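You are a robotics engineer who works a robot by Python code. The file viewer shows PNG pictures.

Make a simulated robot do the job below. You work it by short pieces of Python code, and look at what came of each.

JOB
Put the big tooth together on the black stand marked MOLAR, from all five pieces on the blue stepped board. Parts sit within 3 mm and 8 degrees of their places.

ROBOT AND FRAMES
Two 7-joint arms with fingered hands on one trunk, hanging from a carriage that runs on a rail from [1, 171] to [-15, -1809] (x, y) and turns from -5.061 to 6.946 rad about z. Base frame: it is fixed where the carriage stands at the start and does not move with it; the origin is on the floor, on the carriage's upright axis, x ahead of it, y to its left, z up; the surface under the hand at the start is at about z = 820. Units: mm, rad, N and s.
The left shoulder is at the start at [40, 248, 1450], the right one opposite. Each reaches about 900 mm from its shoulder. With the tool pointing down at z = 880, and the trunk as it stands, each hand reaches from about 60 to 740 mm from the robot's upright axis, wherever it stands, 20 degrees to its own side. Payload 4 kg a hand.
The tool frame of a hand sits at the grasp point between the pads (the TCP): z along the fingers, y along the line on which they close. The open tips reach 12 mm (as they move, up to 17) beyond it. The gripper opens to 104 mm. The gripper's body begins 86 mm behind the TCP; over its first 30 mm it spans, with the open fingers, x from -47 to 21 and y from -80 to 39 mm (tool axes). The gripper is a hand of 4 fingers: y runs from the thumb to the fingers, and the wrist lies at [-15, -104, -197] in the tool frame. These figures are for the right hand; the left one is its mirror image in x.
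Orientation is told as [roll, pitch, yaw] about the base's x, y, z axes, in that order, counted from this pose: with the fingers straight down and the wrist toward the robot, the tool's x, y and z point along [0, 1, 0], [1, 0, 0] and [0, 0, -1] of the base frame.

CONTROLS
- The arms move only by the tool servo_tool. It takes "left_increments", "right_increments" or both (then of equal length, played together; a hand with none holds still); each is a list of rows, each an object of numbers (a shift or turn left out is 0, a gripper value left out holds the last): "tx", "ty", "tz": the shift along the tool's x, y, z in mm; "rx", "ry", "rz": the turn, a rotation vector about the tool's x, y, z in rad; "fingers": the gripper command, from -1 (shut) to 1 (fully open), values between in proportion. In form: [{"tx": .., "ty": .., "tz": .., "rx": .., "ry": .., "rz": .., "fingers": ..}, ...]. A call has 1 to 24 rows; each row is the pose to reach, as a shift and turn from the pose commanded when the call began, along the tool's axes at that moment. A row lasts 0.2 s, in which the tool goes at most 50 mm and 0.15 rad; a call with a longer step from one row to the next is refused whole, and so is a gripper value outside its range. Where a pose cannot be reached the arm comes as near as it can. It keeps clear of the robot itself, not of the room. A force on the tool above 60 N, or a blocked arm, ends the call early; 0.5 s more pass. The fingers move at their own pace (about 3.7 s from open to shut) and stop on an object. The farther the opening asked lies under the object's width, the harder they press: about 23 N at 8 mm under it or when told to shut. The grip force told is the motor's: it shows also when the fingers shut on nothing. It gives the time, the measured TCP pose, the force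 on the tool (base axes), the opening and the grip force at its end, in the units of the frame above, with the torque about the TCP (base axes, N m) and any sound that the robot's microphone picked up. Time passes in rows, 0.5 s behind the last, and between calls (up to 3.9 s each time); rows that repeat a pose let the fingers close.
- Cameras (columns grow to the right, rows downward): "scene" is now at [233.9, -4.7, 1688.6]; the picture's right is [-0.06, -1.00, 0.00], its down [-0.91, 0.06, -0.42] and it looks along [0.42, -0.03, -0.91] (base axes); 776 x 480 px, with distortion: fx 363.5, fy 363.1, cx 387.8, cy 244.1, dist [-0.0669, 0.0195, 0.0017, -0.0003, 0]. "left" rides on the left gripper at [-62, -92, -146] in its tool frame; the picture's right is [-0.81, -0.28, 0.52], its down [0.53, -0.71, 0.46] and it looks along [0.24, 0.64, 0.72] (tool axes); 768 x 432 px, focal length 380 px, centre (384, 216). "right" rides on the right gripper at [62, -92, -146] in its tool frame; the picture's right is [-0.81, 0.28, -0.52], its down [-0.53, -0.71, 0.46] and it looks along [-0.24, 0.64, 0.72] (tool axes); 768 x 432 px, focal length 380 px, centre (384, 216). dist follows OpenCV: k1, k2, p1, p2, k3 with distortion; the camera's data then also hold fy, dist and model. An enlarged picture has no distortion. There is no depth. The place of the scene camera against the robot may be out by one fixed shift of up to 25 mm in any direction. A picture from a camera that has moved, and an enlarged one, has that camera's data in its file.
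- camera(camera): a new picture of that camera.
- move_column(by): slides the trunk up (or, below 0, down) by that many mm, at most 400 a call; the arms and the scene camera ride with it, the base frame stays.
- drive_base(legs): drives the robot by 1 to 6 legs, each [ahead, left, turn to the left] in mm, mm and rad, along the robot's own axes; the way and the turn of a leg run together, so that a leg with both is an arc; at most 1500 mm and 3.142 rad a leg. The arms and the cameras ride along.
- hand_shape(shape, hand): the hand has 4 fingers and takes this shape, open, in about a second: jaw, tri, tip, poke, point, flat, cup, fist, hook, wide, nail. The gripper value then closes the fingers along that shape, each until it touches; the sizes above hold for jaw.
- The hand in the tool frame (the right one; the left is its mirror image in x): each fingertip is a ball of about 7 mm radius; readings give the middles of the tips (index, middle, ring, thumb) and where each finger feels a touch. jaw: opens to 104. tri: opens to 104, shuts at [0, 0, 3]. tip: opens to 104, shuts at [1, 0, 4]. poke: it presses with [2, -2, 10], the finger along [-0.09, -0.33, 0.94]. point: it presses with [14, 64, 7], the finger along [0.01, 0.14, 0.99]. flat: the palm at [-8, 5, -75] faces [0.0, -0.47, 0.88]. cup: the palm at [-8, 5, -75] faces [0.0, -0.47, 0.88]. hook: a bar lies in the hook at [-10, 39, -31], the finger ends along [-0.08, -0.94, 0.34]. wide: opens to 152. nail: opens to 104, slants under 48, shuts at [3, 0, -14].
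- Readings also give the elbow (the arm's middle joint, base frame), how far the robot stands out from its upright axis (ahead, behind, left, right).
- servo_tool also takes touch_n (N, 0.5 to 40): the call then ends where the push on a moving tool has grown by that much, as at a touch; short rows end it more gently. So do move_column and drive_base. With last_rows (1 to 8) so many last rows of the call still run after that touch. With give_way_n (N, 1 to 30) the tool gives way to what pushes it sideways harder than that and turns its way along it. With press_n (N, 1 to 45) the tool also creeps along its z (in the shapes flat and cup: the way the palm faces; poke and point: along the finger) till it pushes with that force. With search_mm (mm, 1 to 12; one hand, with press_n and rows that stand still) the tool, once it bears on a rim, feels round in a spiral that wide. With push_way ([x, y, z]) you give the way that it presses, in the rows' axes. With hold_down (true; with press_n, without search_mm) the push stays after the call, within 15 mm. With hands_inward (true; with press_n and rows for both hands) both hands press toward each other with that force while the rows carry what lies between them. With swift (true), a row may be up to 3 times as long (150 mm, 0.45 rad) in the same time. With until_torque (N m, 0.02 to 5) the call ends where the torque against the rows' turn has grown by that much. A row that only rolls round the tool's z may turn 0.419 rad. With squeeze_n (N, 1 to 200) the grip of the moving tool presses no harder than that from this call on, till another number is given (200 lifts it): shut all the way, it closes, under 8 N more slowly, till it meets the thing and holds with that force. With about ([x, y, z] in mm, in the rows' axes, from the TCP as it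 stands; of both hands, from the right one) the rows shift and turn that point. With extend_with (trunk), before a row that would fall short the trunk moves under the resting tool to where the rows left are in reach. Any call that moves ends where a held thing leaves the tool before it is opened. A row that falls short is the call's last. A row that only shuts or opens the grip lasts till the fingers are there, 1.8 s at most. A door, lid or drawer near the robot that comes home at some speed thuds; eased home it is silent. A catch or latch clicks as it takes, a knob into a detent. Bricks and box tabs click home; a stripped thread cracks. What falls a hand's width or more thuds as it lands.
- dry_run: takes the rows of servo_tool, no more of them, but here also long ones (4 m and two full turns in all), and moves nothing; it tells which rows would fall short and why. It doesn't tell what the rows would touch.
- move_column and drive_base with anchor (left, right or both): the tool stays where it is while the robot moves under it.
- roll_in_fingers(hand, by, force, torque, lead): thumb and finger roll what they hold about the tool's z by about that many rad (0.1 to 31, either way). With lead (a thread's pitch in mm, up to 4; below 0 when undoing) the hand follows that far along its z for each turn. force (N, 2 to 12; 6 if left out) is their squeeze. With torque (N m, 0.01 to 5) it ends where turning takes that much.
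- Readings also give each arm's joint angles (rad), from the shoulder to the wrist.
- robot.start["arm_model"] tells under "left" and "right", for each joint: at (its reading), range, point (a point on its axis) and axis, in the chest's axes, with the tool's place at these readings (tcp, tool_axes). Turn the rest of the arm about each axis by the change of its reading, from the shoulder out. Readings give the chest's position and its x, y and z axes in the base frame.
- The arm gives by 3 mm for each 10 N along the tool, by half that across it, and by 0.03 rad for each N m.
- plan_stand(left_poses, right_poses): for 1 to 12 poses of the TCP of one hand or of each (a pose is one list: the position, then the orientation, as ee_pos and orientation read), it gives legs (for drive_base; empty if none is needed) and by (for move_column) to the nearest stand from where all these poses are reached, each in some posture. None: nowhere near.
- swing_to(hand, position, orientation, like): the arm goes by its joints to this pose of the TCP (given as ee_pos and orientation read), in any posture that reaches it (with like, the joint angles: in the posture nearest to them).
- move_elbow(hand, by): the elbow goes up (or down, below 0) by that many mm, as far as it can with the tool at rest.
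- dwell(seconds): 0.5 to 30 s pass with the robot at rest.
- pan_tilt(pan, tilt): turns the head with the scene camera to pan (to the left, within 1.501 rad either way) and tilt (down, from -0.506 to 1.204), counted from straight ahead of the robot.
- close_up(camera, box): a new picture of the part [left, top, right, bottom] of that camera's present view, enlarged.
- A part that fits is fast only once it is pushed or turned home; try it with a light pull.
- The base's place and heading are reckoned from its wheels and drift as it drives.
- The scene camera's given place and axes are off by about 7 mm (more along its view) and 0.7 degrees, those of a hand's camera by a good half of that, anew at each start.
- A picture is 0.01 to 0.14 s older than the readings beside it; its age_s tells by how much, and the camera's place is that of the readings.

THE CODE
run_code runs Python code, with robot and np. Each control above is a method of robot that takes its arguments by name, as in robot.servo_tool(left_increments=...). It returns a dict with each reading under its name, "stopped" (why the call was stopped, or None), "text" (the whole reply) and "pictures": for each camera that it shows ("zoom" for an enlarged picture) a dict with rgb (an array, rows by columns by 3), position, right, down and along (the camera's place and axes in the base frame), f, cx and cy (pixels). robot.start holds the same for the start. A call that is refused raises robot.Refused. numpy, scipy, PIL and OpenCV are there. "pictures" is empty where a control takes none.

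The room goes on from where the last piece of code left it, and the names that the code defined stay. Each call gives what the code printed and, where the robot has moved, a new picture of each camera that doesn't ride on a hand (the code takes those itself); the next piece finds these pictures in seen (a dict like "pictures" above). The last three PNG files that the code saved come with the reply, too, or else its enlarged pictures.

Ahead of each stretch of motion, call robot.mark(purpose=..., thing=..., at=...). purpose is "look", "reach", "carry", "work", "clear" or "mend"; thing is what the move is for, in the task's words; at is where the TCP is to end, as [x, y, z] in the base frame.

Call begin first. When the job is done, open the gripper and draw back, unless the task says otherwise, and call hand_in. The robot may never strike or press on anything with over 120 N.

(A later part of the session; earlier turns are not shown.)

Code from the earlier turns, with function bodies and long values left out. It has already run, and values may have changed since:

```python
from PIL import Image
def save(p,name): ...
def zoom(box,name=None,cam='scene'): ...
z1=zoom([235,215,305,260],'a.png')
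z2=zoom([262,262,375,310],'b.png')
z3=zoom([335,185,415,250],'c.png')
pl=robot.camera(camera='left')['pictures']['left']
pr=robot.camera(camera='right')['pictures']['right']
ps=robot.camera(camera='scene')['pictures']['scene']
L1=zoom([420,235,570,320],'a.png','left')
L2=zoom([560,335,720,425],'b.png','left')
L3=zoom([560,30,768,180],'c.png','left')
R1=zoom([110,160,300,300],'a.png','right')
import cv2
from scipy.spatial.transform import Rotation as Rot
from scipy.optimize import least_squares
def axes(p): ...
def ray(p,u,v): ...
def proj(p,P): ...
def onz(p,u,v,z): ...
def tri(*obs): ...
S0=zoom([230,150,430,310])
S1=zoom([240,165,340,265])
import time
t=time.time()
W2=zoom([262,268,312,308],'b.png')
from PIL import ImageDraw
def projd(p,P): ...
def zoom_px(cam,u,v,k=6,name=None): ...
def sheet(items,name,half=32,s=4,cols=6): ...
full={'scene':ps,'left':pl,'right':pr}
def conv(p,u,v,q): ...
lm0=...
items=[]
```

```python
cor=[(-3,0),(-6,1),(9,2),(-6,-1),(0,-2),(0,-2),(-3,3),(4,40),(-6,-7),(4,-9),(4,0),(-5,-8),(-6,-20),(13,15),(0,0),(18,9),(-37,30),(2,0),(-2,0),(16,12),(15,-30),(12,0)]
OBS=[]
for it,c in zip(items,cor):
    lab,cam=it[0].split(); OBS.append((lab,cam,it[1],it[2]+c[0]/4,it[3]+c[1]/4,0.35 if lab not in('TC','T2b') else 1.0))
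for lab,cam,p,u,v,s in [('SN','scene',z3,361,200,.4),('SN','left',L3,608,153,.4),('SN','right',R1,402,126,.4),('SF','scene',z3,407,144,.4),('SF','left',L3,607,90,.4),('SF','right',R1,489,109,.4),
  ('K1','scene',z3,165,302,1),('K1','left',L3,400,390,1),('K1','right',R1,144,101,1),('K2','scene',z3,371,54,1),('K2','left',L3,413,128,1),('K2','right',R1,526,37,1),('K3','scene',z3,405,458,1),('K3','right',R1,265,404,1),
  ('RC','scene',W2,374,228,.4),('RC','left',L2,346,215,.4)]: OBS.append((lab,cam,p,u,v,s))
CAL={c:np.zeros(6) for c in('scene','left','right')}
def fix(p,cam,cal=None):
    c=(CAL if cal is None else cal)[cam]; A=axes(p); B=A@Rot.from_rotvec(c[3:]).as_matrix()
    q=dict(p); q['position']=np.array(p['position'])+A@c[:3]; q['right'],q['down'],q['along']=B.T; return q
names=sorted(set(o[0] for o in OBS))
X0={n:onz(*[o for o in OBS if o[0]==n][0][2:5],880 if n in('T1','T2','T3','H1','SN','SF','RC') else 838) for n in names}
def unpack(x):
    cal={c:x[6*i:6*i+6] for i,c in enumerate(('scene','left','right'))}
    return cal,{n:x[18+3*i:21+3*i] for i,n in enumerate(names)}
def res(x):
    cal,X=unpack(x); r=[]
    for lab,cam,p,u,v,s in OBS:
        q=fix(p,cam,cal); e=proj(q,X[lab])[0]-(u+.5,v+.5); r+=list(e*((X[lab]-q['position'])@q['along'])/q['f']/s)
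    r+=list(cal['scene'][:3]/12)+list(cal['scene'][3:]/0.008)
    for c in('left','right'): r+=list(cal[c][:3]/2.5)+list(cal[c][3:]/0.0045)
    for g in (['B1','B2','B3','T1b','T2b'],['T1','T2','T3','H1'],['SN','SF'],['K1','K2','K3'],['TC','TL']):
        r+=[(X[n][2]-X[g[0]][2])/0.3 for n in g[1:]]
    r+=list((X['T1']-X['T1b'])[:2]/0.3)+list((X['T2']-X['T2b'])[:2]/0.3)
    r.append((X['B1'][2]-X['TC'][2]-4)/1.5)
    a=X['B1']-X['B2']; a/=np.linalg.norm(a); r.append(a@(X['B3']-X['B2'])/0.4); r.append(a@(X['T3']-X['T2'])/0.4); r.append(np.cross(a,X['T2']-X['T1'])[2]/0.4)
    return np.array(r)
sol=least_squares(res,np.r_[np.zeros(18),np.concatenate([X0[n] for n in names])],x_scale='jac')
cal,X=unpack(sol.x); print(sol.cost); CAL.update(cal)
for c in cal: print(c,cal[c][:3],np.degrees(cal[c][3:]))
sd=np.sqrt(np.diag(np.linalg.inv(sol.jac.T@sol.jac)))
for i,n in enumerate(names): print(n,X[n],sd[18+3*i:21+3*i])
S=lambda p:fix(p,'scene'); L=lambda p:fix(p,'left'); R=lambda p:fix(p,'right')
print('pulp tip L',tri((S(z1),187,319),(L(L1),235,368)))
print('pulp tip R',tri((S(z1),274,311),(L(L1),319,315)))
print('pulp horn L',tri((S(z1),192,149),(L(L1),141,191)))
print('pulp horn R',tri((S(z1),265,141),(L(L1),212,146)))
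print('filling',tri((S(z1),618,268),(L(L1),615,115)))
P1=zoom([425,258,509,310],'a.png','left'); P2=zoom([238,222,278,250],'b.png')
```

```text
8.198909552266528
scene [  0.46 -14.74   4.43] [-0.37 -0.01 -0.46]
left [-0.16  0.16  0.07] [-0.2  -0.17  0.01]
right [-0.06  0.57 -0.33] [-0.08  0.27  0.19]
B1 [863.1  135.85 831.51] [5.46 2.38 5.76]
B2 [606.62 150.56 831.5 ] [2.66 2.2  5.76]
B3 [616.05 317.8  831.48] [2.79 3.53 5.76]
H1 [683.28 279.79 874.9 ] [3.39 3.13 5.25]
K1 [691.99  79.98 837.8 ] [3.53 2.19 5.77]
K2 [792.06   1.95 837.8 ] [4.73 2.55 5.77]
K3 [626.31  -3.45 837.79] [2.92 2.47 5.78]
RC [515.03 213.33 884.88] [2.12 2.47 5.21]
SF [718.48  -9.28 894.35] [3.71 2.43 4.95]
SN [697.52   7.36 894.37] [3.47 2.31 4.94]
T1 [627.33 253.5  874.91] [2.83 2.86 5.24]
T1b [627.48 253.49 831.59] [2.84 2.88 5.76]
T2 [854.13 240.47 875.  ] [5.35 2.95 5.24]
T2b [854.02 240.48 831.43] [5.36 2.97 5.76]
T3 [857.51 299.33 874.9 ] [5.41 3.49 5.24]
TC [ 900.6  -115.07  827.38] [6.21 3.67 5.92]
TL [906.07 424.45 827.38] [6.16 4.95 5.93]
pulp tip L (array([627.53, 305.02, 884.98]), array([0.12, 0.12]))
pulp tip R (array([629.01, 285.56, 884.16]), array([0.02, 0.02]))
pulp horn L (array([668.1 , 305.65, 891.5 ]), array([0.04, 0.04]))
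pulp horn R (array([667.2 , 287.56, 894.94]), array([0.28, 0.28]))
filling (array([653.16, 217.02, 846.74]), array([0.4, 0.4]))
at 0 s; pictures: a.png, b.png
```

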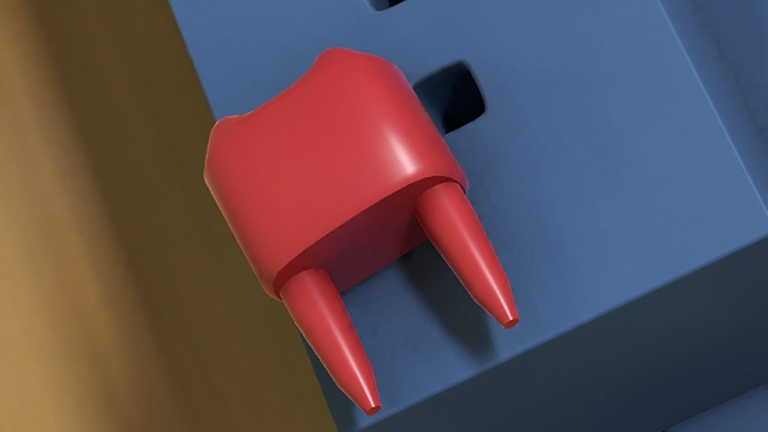

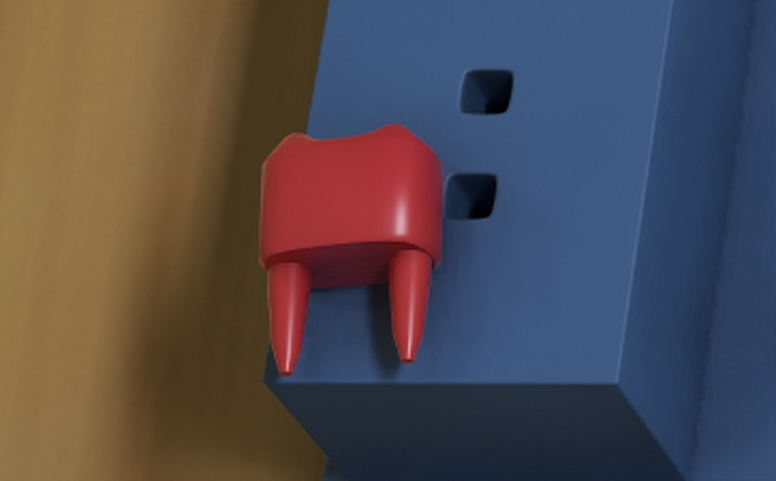

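```python
AM=robot.start['arm_model']
R0=np.array([[0,1,0],[1,0,0],[0,0,-1.]]).T
def Rori(o): return Rot.from_euler('xyz',o).as_matrix()@R0
def oriR(Rm): return Rot.from_matrix(Rm@R0.T).as_euler('xyz')
def Rz(a): return Rot.from_rotvec([0,0,a]).as_matrix()
def Ry(a): return Rot.from_rotvec([0,a,0]).as_matrix()
def Rx(a): return Rot.from_rotvec([a,0,0]).as_matrix()
rad=np.radians
def fk(hand,q):
    m=AM[hand]; Rm=np.eye(3); t=np.zeros(3); pts=[]; axs=[]
    for i in range(7):
        a=np.array(m['axis'][i]); a/=np.linalg.norm(a); p=np.array(m['point'][i]); pts.append(Rm@p+t); axs.append(Rm@a)
        Ri=cv2.Rodrigues(a*(q[i]-m['at'][i]))[0]; t=t+Rm@(p-Ri@p); Rm=Rm@Ri
    return Rm@np.array(m['tcp'])+t,Rm@np.array(m['tool_axes']).T,np.array(pts),np.array(axs)
def ik(hand,P,Rt,q0,n=150,null=0.1):
    rg=np.array(AM[hand]['range']); q=np.array(q0,float); mid=rg.mean(1); hw=(rg[:,1]-rg[:,0])/2
    for k in range(n):
        p,Rm,pts,axs=fk(hand,q); e=np.r_[(P-p)/300,cv2.Rodrigues(Rt@Rm.T)[0].ravel()]
        J=np.r_[np.cross(axs,p-pts).T/300,axs.T]; Ji=J.T@np.linalg.inv(J@J.T+1e-3*np.eye(6))
        g=-((q-mid)/hw)**5*null*(k<n-15); dq=Ji@e+(np.eye(7)-Ji@J)@g; dq*=min(1,0.2/max(abs(dq).max(),1e-9)); q=np.clip(q+dq,rg[:,0],rg[:,1])
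    return q,np.linalg.norm(e)*300,np.min(np.minimum(q-rg[:,0],rg[:,1]-q)),pts
def down(yaw): return Rz(rad(yaw))@R0
def pulp_tool(u,t,th):
    u=np.array(u,float);t=np.array(t,float); z=-(np.sin(rad(th))*u+np.cos(rad(th))*t); y=np.cross(t,u); return np.c_[np.cross(y,z),y,z]
dirv=lambda a:np.array([np.cos(rad(a)),np.sin(rad(a)),0])
th=35
keys={'root':([515,213,875],down(28)),'stand':([710,0,905],down(-38.6)),'standhi':([710,0,980],down(-38.6)),'pulp':([662,297,880],pulp_tool(dirv(3),[0,0,1],th)),'pulp45':([662,297,880],pulp_tool(dirv(3),[0,0,1],45)),
 'B':([710,0,915],pulp_tool([0,0,1],dirv(51.4),th)),'A':([710,0,915],pulp_tool([0,0,1],dirv(231.4),th)),'dent':([712,155,838],down(-50)),'crown':([525,68,838],down(-50)),'fill':([655,217,835],down(10)),'fillst':([710,0,935],down(51.4))}
for h,cy,cz in [(-0.6,0,1451),(-0.6,0,1350),(-0.9,0,1400),(-0.9,0,1300),(-1.2,0,1350),(-0.9,100,1350)]:
    print('---',h,cy,cz); C=np.array([0,cy,cz])
    for k,(P,Rt) in keys.items():
        q,e,mg,pts=ik('left',Rz(-h)@(P-C),Rz(-h)@Rt,AM['left']['at'])
        print(f'{k:8s}',q,f'e={e:.1f} mg={mg:.2f} elbow',(Rz(h)@pts[3]+C).round())
```

```text
--- -0.6 0 1451
root     [-0.53  0.21  0.22  1.88 -0.3  -1.06  1.15] e=0.0 mg=0.61 elbow [ 105.  319. 1163.]
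stand    [ 0.24  0.45 -0.1   1.21  0.58 -0.81 -0.2 ] e=0.0 mg=0.85 elbow [ 333.  240. 1173.]
standhi  [ 0.22  0.51 -0.07  1.44  0.57 -0.99 -0.1 ] e=0.0 mg=0.91 elbow [ 337.  261. 1180.]
pulp     [ 0.69  0.46  0.31  0.32 -0.46 -1.7   1.5 ] e=34.7 mg=0.28 elbow [ 449.  189. 1277.]
pulp45   [ 0.74  0.48  0.23  0.24 -0.39 -1.77  1.41] e=65.4 mg=0.20 elbow [ 456.  185. 1288.]
B        [ 0.77  0.46  0.3   0.07  1.34 -1.25 -0.96] e=32.1 mg=0.04 elbow [ 420.  190. 1239.]
A        [ 0.82 -0.15  0.58  0.35 -1.39 -1.74  2.96] e=181.5 mg=0.04 elbow [ 391.   19. 1272.]
dent     [ 0.2   0.54  0.11  0.86  1.15 -0.78 -1.07] e=0.0 mg=0.82 elbow [ 339.  276. 1186.]
crown    [-0.34  0.51 -0.06  1.62  0.69 -0.62 -0.32] e=0.0 mg=0.81 elbow [ 207.  350. 1173.]
fill     [-0.15  0.33  0.29  1.36  0.   -0.76  0.63] e=0.0 mg=0.74 elbow [ 224.  287. 1146.]
fillst   [ 0.47  0.08  0.03  1.06 -0.59 -1.46  1.49] e=0.0 mg=0.48 elbow [ 332.  106. 1177.]
--- -0.6 0 1350
root     [-0.55  0.16  0.33  2.18 -0.21 -1.29  0.96] e=0.0 mg=0.34 elbow [  90.  314. 1063.]
stand    [ 0.22  0.54 -0.06  1.5   0.59 -1.05 -0.06] e=0.0 mg=0.94 elbow [ 342.  268. 1084.]
standhi  [ 0.27  0.66 -0.1   1.64  0.66 -1.19  0.05] e=0.0 mg=0.82 elbow [ 365.  291. 1110.]
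pulp     [ 0.87  0.29  1.12  0.57 -1.42 -1.75  1.23] e=0.0 mg=0.26 elbow [ 438.  146. 1164.]
pulp45   [ 0.84  0.51  0.27  0.29 -0.53 -1.93  1.32] e=20.1 mg=0.08 elbow [ 470.  188. 1215.]
B        [ 0.5   0.49  0.21  0.73  1.44 -1.33 -0.51] e=0.0 mg=0.68 elbow [ 397.  221. 1116.]
A        [ 1.08 -0.06  0.59  0.03 -1.39 -1.85  3.  ] e=134.8 mg=0.00 elbow [ 397.    5. 1193.]
dent     [ 0.03  0.65  0.17  1.28  1.05 -0.95 -0.74] e=0.0 mg=1.05 elbow [ 318.  325. 1096.]
crown    [-0.43  0.48  0.13  1.94  0.65 -0.9  -0.28] e=0.0 mg=0.57 elbow [ 183.  360. 1077.]
fill     [-0.23  0.35  0.37  1.7   0.08 -1.03  0.56] e=0.0 mg=0.75 elbow [ 209.  305. 1050.]
fillst   [ 0.49 -0.02  0.16  1.34 -0.72 -1.63  1.24] e=0.0 mg=0.38 elbow [ 320.   81. 1077.]
--- -0.9 0 1400
root     [-0.77 -0.05  0.6   2.12 -0.17 -1.04  1.03] e=0.0 mg=0.35 elbow [  89.  287. 1150.]
stand    [-0.21  0.49  0.41  1.6   0.62 -0.95 -0.15] e=0.0 mg=0.90 elbow [ 330.  249. 1120.]
standhi  [-0.23  0.56  0.47  1.77  0.65 -1.12 -0.06] e=0.0 mg=0.74 elbow [ 342.  264. 1133.]
pulp     [ 0.58  0.45  1.38  0.71 -1.29 -1.66  1.16] e=0.0 mg=0.34 elbow [ 450.  105. 1170.]
pulp45   [ 0.59  0.79  0.39  0.12 -0.3  -1.75  1.36] e=10.9 mg=0.09 elbow [ 478.  168. 1207.]
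B        [ 0.12  0.59  0.6   0.8   1.55 -1.34 -0.61] e=0.0 mg=0.67 elbow [ 406.  200. 1144.]
A        [ 0.92  0.38 -1.32  0.28  0.73 -1.87 -2.6 ] e=5.7 mg=0.14 elbow [ 432.  -45. 1219.]
dent     [-0.29  0.49  0.69  1.26  1.1  -0.94 -0.96] e=0.0 mg=0.86 elbow [ 317.  274. 1128.]
crown    [-0.64  0.12  0.53  1.9   0.76 -0.82 -0.6 ] e=0.0 mg=0.51 elbow [ 156.  291. 1128.]
fill     [-0.42  0.15  0.78  1.66  0.14 -0.85  0.43] e=0.0 mg=0.55 elbow [ 206.  253. 1101.]
fillst   [ 0.26  0.02  0.54  1.53 -0.73 -1.54  1.19] e=0.0 mg=0.42 elbow [ 305.   51. 1094.]
--- -0.9 0 1300
root     [-0.76 -0.11  0.74  2.39 -0.05 -1.27  0.85] e=0.0 mg=0.12 elbow [  78.  277. 1050.]
stand    [-0.24  0.6   0.49  1.82  0.68 -1.17 -0.03] e=0.0 mg=0.70 elbow [ 350.  272. 1041.]
standhi  [-0.28  0.77  0.54  1.92  0.79 -1.27  0.11] e=0.0 mg=0.59 elbow [ 382.  299. 1079.]
pulp     [ 0.88  0.33  1.61  1.11 -1.75 -1.58  0.87] e=0.0 mg=0.42 elbow [ 466.   26. 1110.]
pulp45   [ 0.87  0.45  1.61  0.85 -1.82 -1.72  0.89] e=0.0 mg=0.29 elbow [ 483.   63. 1118.]
B        [-0.07  0.64  0.63  1.2   1.64 -1.34 -0.3 ] e=0.0 mg=0.67 elbow [ 387.  247. 1049.]
A        [ 1.3   0.71 -2.02  0.92  1.41 -1.97 -2.33] e=0.0 mg=0.03 elbow [ 524.   44. 1216.]
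dent     [-0.34  0.48  0.84  1.55  1.01 -1.17 -0.78] e=0.0 mg=0.81 elbow [ 306.  287. 1032.]
crown    [-0.65  0.06  0.67  2.19  0.74 -1.1  -0.53] e=0.0 mg=0.33 elbow [ 141.  285. 1029.]
fill     [-0.42  0.13  0.89  1.94  0.2  -1.13  0.35] e=0.0 mg=0.53 elbow [ 200.  252. 1001.]
fillst   [ 0.43 -0.1   0.65  1.72 -0.91 -1.63  0.92] e=0.0 mg=0.30 elbow [ 307.   -8. 1014.]
--- -1.2 0 1350
root     [-0.93 -0.35  0.94  2.25  0.06 -0.98  0.93] e=0.0 mg=0.06 elbow [  78.  246. 1148.]
stand    [-0.38  0.24  1.    1.82  0.67 -1.16 -0.35] e=0.0 mg=0.64 elbow [ 304.  184. 1057.]
standhi  [-0.42  0.32  1.06  1.96  0.72 -1.33 -0.24] e=0.0 mg=0.56 elbow [ 325.  199. 1070.]
pulp     [ 0.42  0.55  1.81  1.02 -1.38 -1.62  0.88] e=0.0 mg=0.38 elbow [ 464.   29. 1109.]
pulp45   [ 0.33  0.68  1.75  0.73 -1.35 -1.76  0.92] e=0.0 mg=0.25 elbow [ 483.   69. 1127.]
B        [-0.34  0.52  1.1   1.09  1.65 -1.42 -0.48] e=0.0 mg=0.58 elbow [ 390.  190. 1092.]
A        [ 1.01  1.13 -1.79  1.11  1.38 -1.87 -2.22] e=0.0 mg=0.14 elbow [ 557.   27. 1255.]
dent     [-0.43  0.26  1.29  1.43  1.04 -1.19 -1.06] e=0.0 mg=0.66 elbow [ 307.  206. 1069.]
crown    [-0.77 -0.19  0.94  2.06  0.95 -0.93 -0.77] e=0.0 mg=0.21 elbow [ 133.  238. 1106.]
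fill     [-0.49 -0.07  1.27  1.8   0.34 -0.94  0.17] e=0.0 mg=0.33 elbow [ 198.  189. 1058.]
fillst   [ 0.28 -0.05  1.05  1.83 -0.8  -1.52  0.89] e=0.0 mg=0.35 elbow [ 294.  -40. 1041.]
--- -0.9 100 1350
root     [-0.68  0.05  0.38  2.27 -0.32 -1.36  1.18] e=0.0 mg=0.25 elbow [ 128.  382. 1080.]
stand    [-0.01  0.56  0.19  1.63  0.49 -1.07  0.11] e=0.0 mg=0.88 elbow [ 375.  311. 1077.]
standhi  [-0.    0.7   0.19  1.77  0.58 -1.21  0.22] e=0.0 mg=0.74 elbow [ 405.  332. 1105.]
pulp     [ 0.89  0.21  1.59  0.98 -1.74 -1.64  1.11] e=0.0 mg=0.37 elbow [ 447.   96. 1154.]
pulp45   [ 0.87  0.38  1.57  0.65 -1.74 -1.8   1.15] e=0.0 mg=0.21 elbow [ 474.  143. 1163.]
B        [ 0.15  0.52  0.48  1.06  1.48 -1.23 -0.34] e=0.0 mg=0.78 elbow [ 397.  277. 1082.]
A        [ 1.06  0.22 -1.26  0.15  0.62 -1.94 -2.64] e=29.6 mg=0.07 elbow [ 449.   53. 1194.]
dent     [-0.26  0.52  0.53  1.49  0.91 -0.96 -0.59] e=0.0 mg=0.89 elbow [ 328.  366. 1078.]
crown    [-0.56  0.29  0.3   2.04  0.47 -0.9  -0.12] e=0.0 mg=0.47 elbow [ 211.  395. 1073.]
fill     [-0.39  0.21  0.57  1.84 -0.02 -1.08  0.7 ] e=0.0 mg=0.61 elbow [ 225.  351. 1050.]
fillst   [ 0.48 -0.07  0.47  1.42 -0.9  -1.63  1.23] e=0.0 mg=0.33 elbow [ 321.   82. 1074.]
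at 0 s; pictures: none, as the robot has not moved
```

```python
ST=dict(robot.start)
def upd(r,show=True):
    global ST
    ST.update({k:v for k,v in r.items() if k!='pictures'})
    if show:
        print('\n'.join(l for l in r['text'].split('\n') if not l.startswith(('right_','chest axes','stands out','trunk travel'))))
    return r
def pose(): return np.array(ST['left_ee_pos'],float),Rori(ST['left_orientation'])
robot.mark(purpose='look',thing='free space for turning the trunk',at=ST['left_ee_pos'])
r=upd(robot.pan_tilt(pan=-1.35,tilt=1.1))
```

```text
t: 1.9
left_ee_pos: [561.9, 291.7, 1100.0]
left_orientation: [0.0, -0.001, 0.0]
left_ft_force: [-0.7, -0.4, 0.3]
left_wrist_torque: [0.0, -0.01, 0.04]
left_finger_gap: 103.7
left_grasp_force: 0.0
left_shape: jaw
left_fingertips: [[-5.5, 58.1, 3.1], [11.2, 59.1, 3.4], [27.7, 59.3, -0.3], [0.0, -58.5, 1.8]]
left_joint angles: [0.215, 0.298, -0.038, 1.883, 0.257, -1.429, 0.127]
left_elbow: [135.4, 342.7, 1152.5]
robot x, y, heading: [-1.1, 3.4, 0.0]
chest position: [0.1, 0.2, 1450.9]
head pan, tilt: [-1.351, 1.098]
at 2 s; pictures: scene
```

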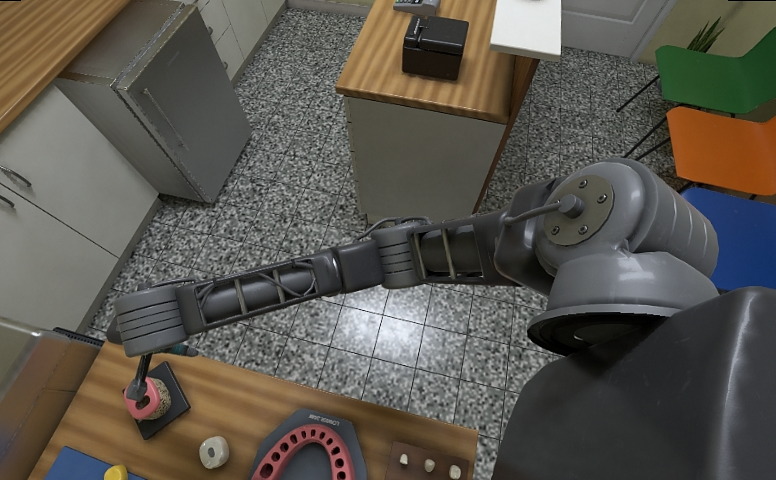

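```python
print({k:v for k,v in seen['scene'].items() if k!='rgb'})
from scipy.spatial.transform import Slerp
def mkrows(poses,fing=None,base=None):
    p0,Rm=pose() if base is None else base; rows=[]
    for i,(p,Rt) in enumerate(poses):
        t=Rm.T@(p-p0); rv=Rot.from_matrix(Rm.T@Rt).as_rotvec()
        row=dict(zip(('tx','ty','tz','rx','ry','rz'),[float(x) for x in np.r_[t,rv]]))
        if fing is not None:
            f=fing[i] if hasattr(fing,'__len__') else fing
            if f is not None: row['fingers']=float(f)
        rows.append(row)
    return rows
def path(wps,v=40,w=0.13,blend=0.18,nmin=3):
    "smooth path from the present pose through waypoints; corners rounded, eased ends"
    p0,Rm=pose(); P=[p0]; Rs=[Rm]
    for p,Rt in wps: P.append(np.array(p,float)); Rs.append(Rs[-1] if Rt is None else Rt)
    c=[max(np.linalg.norm(P[i+1]-P[i])/v,Rot.from_matrix(Rs[i].T@Rs[i+1]).magnitude()/w,1e-3) for i in range(len(P)-1)]
    s=np.r_[0,np.cumsum(c)]; T=s[-1]; ss=np.linspace(0,T,401)
    D=np.c_[np.array([np.interp(ss,s,np.array(P)[:,k]) for k in range(3)]).T,(Rot.from_matrix(Rm).inv()*Slerp(s,Rot.from_matrix(Rs))(ss)).as_rotvec()]
    if len(wps)>1:
        k=max(1,int(min(blend*T,min(c)*0.9)/T*400/2))
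        E=np.r_[2*D[0]-D[k:0:-1],D,2*D[-1]-D[-2:-k-2:-1]]
        D=np.array([np.convolve(E[:,j],np.ones(2*k+1)/(2*k+1),'valid') for j in range(6)]).T
    n=max(nmin,int(np.ceil(T+2.0))); n=min(n,24)
    vel=np.minimum(1,np.minimum(np.arange(n)+1,n-np.arange(n))/3.0); u=np.cumsum(vel)/vel.sum()*T
    Q=np.array([np.interp(u,ss,D[:,j]) for j in range(6)]).T
    return [(q[:3],Rm@Rot.from_rotvec(q[3:]).as_matrix()) for q in Q]
def gap2f(g): return float(np.clip(2*g/104-1,-1,1))
def go(wps,gap=None,v=40,w=0.13,show=True,nmin=3,**kw):
    rows=mkrows(path(wps,v,w,nmin=nmin),None if gap is None else gap2f(gap))
    r=upd(robot.servo_tool(left_increments=rows,**kw),show)
    if r['stopped']: print('STOPPED',r['stopped'])
    return r
def dry(wps,**kw):
    r=robot.dry_run(left_increments=mkrows(path(wps,**kw))); print(r['text']); return r
V={}
def snap(name,fn=None):
    p=robot.camera(camera='left')['pictures']['left']; p['tcp']=pose(); V[name]=p
    if fn: save(p,fn)
    return p
pl['tcp']=(np.array(robot.start['left_ee_pos']),Rori(robot.start['left_orientation'])); V['start']=pl
robot.mark(purpose='reach',thing='root piece of the big tooth',at=[515,213,878])
upd(robot.hand_shape(shape='tri',hand='left'))
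go([([515,213,1070],down(28))],gap=76)
snap('v1','a.png');
```

```text
{'position': array([ 177.2,  -76.5, 1691.9]), 'right': array([-0.98, -0.22,  0.  ]), 'down': array([-0.19,  0.87, -0.46]), 'along': array([ 0.1 , -0.44, -0.89]), 'f': 363.5, 'cx': 387.8, 'cy': 244.1, 'fy': 363.1, 'dist': array([-0.07,  0.02,  0.  , -0.  ,  0.  ]), 'model': 'radial', 'age_s': 0.037}
t: 2.8
left_ee_pos: [561.9, 291.7, 1100.0]
left_orientation: [0.0, -0.001, 0.0]
left_ft_force: [0.4, -0.2, -0.7]
left_wrist_torque: [0.01, -0.03, -0.01]
left_finger_gap: 102.0
left_grasp_force: 0.2
left_shape: tri
left_fingertips: [[-6.9, 57.5, 2.8], [8.7, 58.6, 4.0], [24.9, -7.3, -50.9], [0.3, -60.2, 2.6]]
left_joint angles: [0.215, 0.298, -0.038, 1.883, 0.257, -1.429, 0.127]
left_elbow: [135.4, 342.7, 1152.5]
robot x, y, heading: [-1.1, 3.4, 0.0]
chest position: [0.1, 0.2, 1450.9]
head pan, tilt: [-1.351, 1.098]
t: 4.4
left_ee_pos: [515.4, 213.0, 1068.7]
left_orientation: [-0.005, -0.003, 0.491]
left_ft_force: [-0.4, 0.4, 0.4]
left_wrist_torque: [-0.02, 0.01, 0.01]
left_finger_gap: 75.4
left_grasp_force: 0.0
left_shape: tri
left_fingertips: [[-9.3, 44.6, 4.3], [7.9, 44.7, 3.4], [24.2, -7.3, -54.5], [0.4, -46.1, 3.1]]
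left_joint angles: [0.147, 0.237, -0.349, 1.976, -0.209, -1.595, 0.826]
left_elbow: [116.0, 314.1, 1141.3]
left joints allow a turn about the tool's z of: [4.189, -1.047]
robot x, y, heading: [-1.1, 3.4, 0.0]
chest position: [0.1, 0.2, 1450.9]
head pan, tilt: [-1.351, 1.098]
at 4 s; pictures: scene, a.png
```

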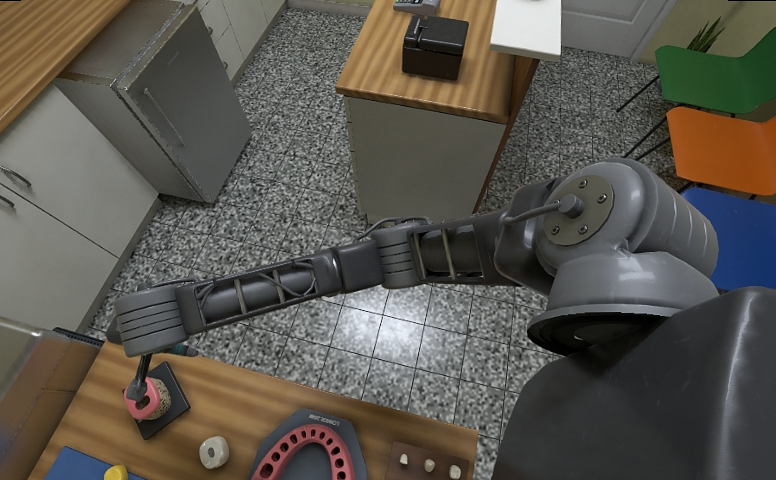

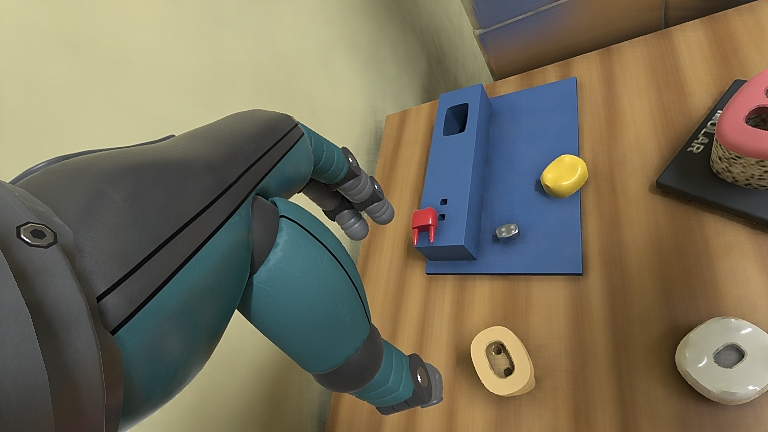

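```python
def mosaic(name,k=3,x0=256,fn=None):
    p=snap(name); W,H=768,432
    big=cv2.resize(p['rgb'],(W*k,H*k),interpolation=cv2.INTER_CUBIC).astype(np.float32); ref=big.copy()
    w,h=W//k,H//k
    for l in range(x0,W,w):
        for t in range(0,H,h):
            z=zoom([l,t,l+w,t+h],None,'left'); s=p['f']*k/z['f']
            M=np.array([[s,0,p['cx']*k-z['cx']*s+0.5*s-0.5],[0,s,p['cy']*k-z['cy']*s+0.5*s-0.5]])
            a=cv2.warpAffine(z['rgb'].astype(np.float32),M,(W*k,H*k),flags=cv2.INTER_LINEAR,borderMode=cv2.BORDER_REPLICATE)
            sl=(slice(t*k,(t+h)*k),slice(l*k,(l+w)*k)); big[sl]=a[sl]*(ref[sl].mean((0,1))/a[sl].mean((0,1)))
    q=dict(p); q.update(rgb=np.clip(big,0,255).astype('uint8'),f=p['f']*k,cx=p['cx']*k,cy=p['cy']*k); V[name]=q
    if fn: Image.fromarray(q['rgb'][:,x0*k:]).save(fn)
    return q
mosaic('v1',fn='a.png')
robot.mark(purpose='reach',thing='root piece of the big tooth',at=[515,213,878])
r=upd(robot.drive_base(legs=[[0,0,-0.9]],anchor='left'))
r=upd(robot.pan_tilt(pan=0.95,tilt=0.95),False)
print(ST['right_ee_pos'])
```

```text
t: 12.0
left_ee_pos: [513.5, 220.6, 1069.4]
left_orientation: [0.002, 0.001, 0.499]
left_ft_force: [0.4, 0.6, -0.5]
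left_wrist_torque: [-0.01, 0.01, -0.01]
left_finger_gap: 75.4
left_grasp_force: 0.0
left_shape: tri
left_fingertips: [[-9.3, 44.6, 4.3], [7.9, 44.7, 3.4], [24.2, -7.3, -54.5], [0.4, -46.1, 3.1]]
left_joint angles: [-0.904, 0.061, 0.761, 2.494, 0.072, -1.382, 1.011]
left_elbow: [98.2, 339.6, 1234.4]
robot x, y, heading: [3.9, -2.1, -0.883]
chest position: [0.1, 0.2, 1451.4]
head pan, tilt: [-1.351, 1.098]
[296.6, -529.9, 1075.4]
at 15 s; pictures: scene, a.png
```

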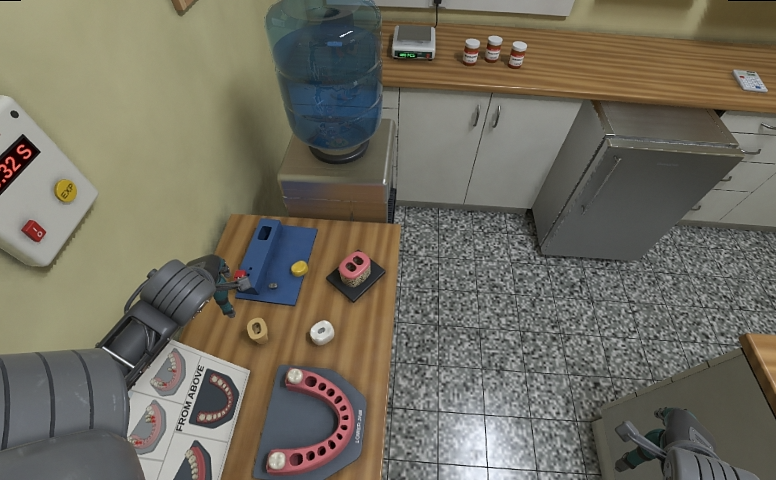

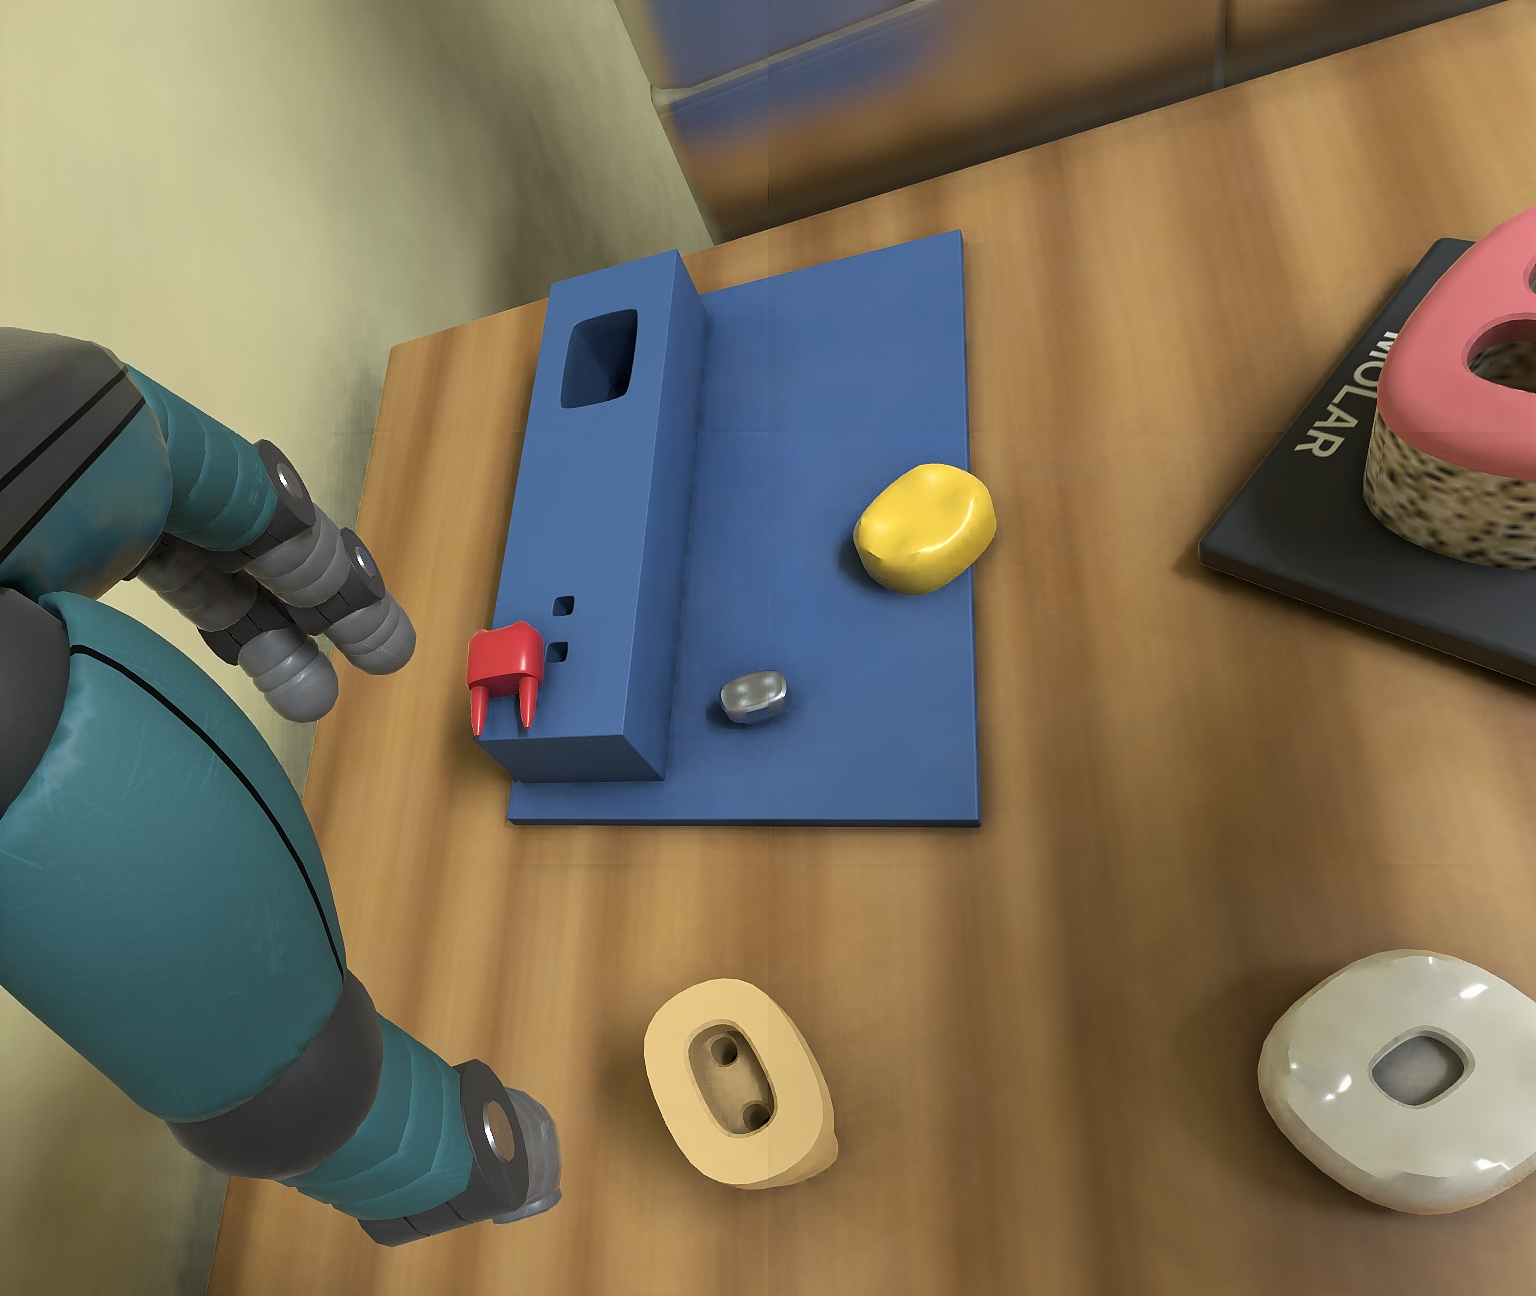

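```python
mosaic('v2')
SC={}
def szoom(P,k=6,fn=None):
    f=robot.camera(camera='scene')['pictures']['scene']; u,v=projd(f,np.array(P,float))[0]; return zoom_px('scene',u,v,k,fn)
def hzoom(P,k=4,fn=None):
    f=robot.camera(camera='left')['pictures']['left']; u,v=proj(f,np.array(P,float))[0]; z=zoom_px('left',u,v,k,fn); z['tcp']=pose(); return z
SC['board']=szoom([730,230,850],4); SC['stand']=szoom([708,0,870],6); SC['rc']=szoom([520,140,850],6)
go([([514,214,930],down(28))])
mosaic('v3',fn='a.png');
```

```text
t: 16.2
left_ee_pos: [510.4, 213.4, 930.3]
left_orientation: [0.002, 0.001, 0.49]
left_ft_force: [0.6, -0.1, -0.6]
left_wrist_torque: [-0.03, -0.01, 0.03]
left_finger_gap: 75.4
left_grasp_force: 0.1
left_shape: tri
left_fingertips: [[-9.3, 44.6, 4.3], [7.9, 44.7, 3.4], [24.2, -7.3, -54.5], [0.4, -46.1, 3.1]]
left_joint angles: [-0.88, 0.12, 0.496, 2.136, -0.162, -1.087, 1.243]
left_elbow: [111.1, 338.7, 1226.4]
left joints allow a turn about the tool's z of: [0.698, -4.189]
robot x, y, heading: [3.9, -2.1, -0.883]
chest position: [0.5, 0.7, 1452.5]
head pan, tilt: [0.948, 0.951]
at 16 s; pictures: scene, a.png
```

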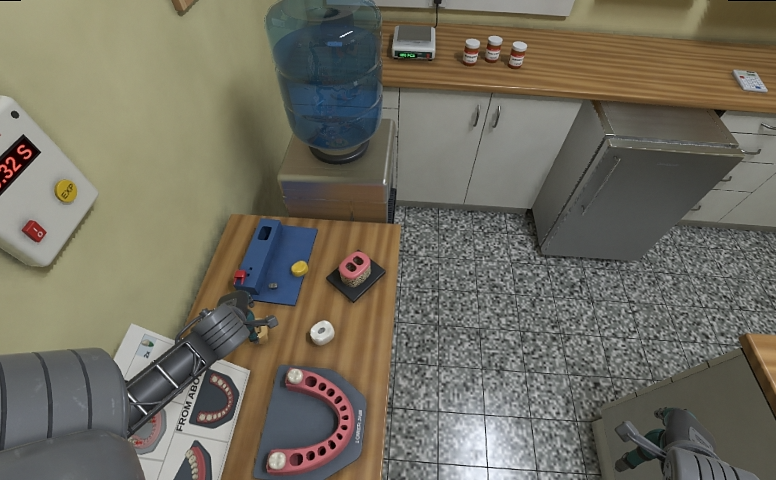

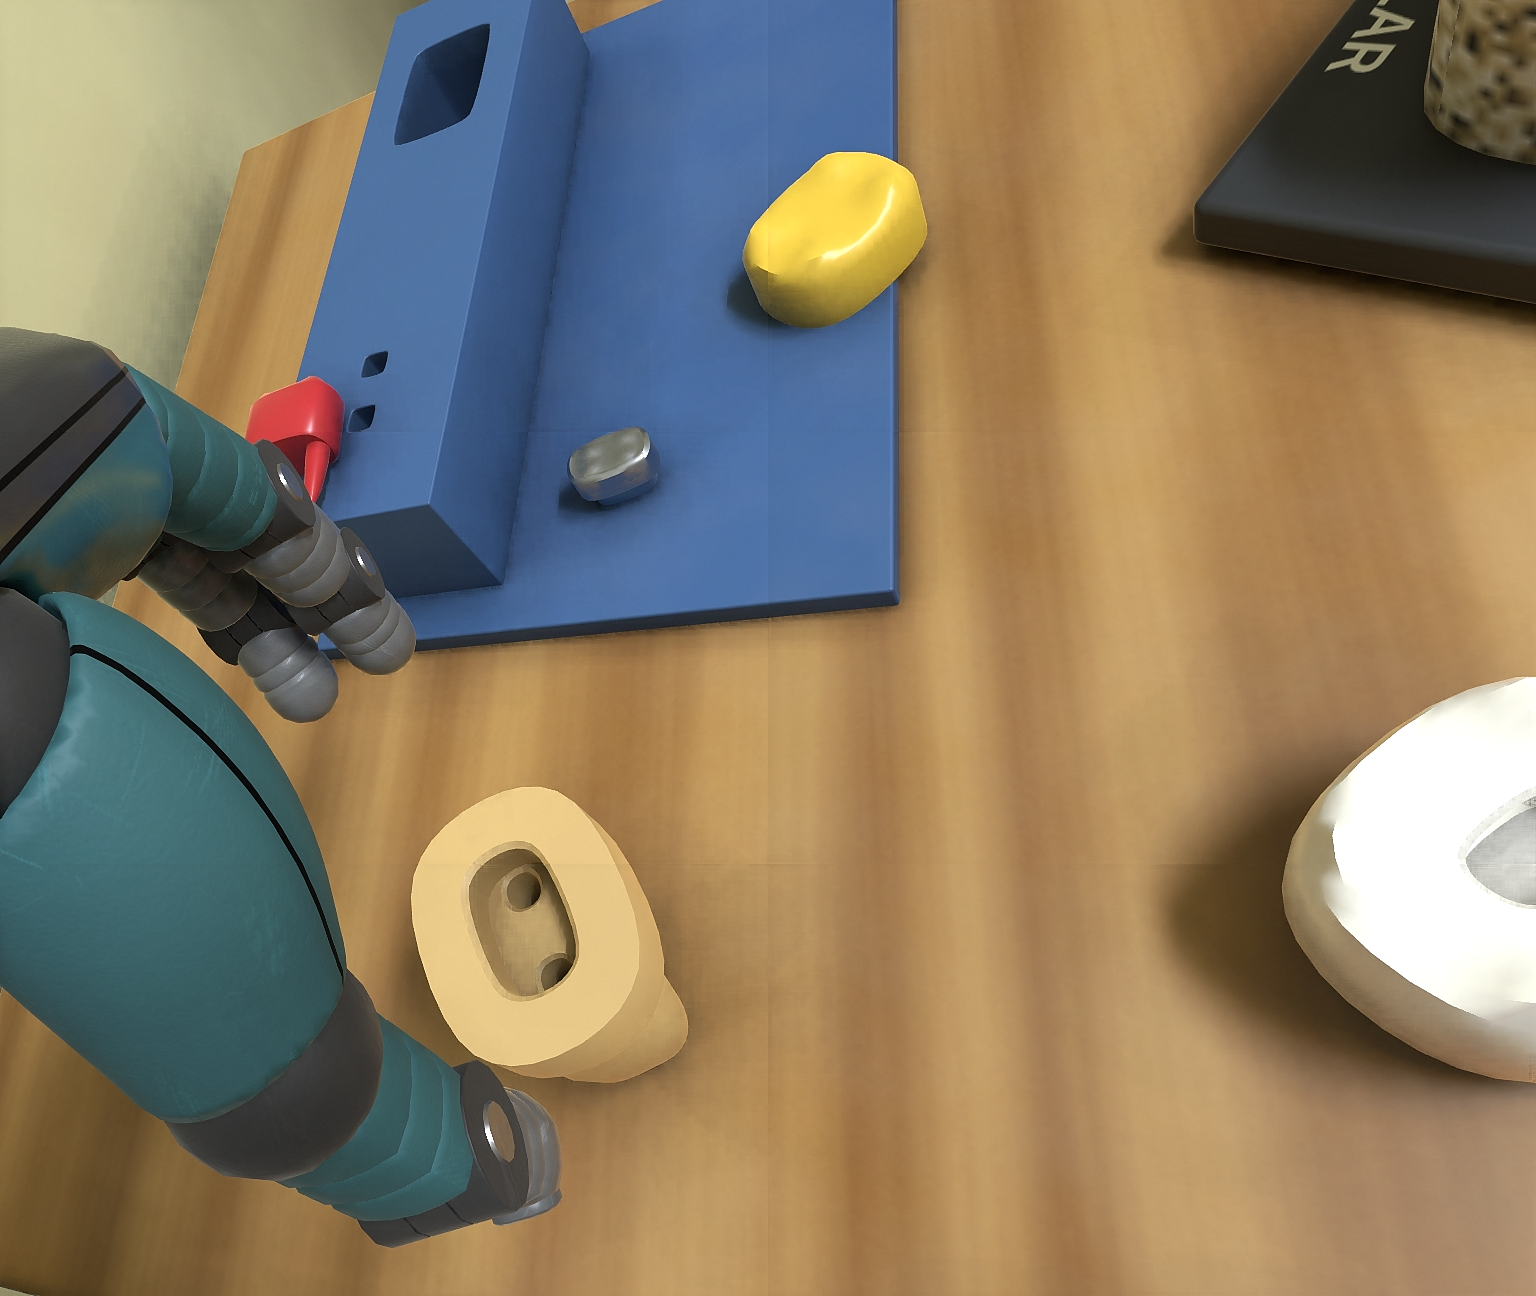

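```python
pk={'v1':dict(B1=(961,230),B2=(979,820),B3=(508,819),T1=(622,735),T2=(677,249),T3=(551,283),T1b=(666,780),H1=(563,605),K1=(1200,545)),
    'v3':dict(B2=(896,591),T1=(429,504),T1b=(503,584),H1=(374,364),K1=(1195,208),T2b=(591,46))}
it2=[]
for vn in pk:
    for n,(u,v) in pk[vn].items(): it2.append([n+' '+vn,V[vn],u+768,v])
def track(pa,ua,pb,ub,hs=22,sr=70):
    a=cv2.getRectSubPix(pa['rgb'],(2*hs+1,2*hs+1),tuple(map(float,ua))); b=cv2.getRectSubPix(pb['rgb'],(2*(hs+sr)+1,2*(hs+sr)+1),tuple(map(float,ub)))
    m=cv2.matchTemplate(b,a,cv2.TM_CCOEFF_NORMED); j,i=np.unravel_index(m.argmax(),m.shape)
    sub=lambda l,c,r:0.5*(l-r)/(l-2*c+r)
    return np.array(ub)+[i-sr+sub(*m[j,i-1:i+2]),j-sr+sub(*m[j-1:j+2,i])],m.max()
for n,(u,v) in pk['v1'].items():
    ua=np.array([u+768,v]); ub=ua+proj(V['v2'],X[n])[0]-proj(V['v1'],X[n])[0]; w,sc=track(V['v1'],ua,V['v2'],ub); print(n,w-ub,round(sc,2)); it2.append([n+' v2',V['v2'],*w])
sheet(it2,'a.png',half=16,s=8)
```

```text
B1 [-3.9  -0.86] 0.99
B2 [-5.7   1.14] 0.99
B3 [-4.95  0.71] 0.99
T1 [-5.67  1.03] 0.99
T2 [-4.26 -0.38] 0.98
T3 [-4.01 -0.79] 0.99
T1b [-4.57  0.63] 0.99
H1 [-4.85  0.44] 0.98
K1 [-5.48  0.42] 0.97
at 16 s; pictures: a.png
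```

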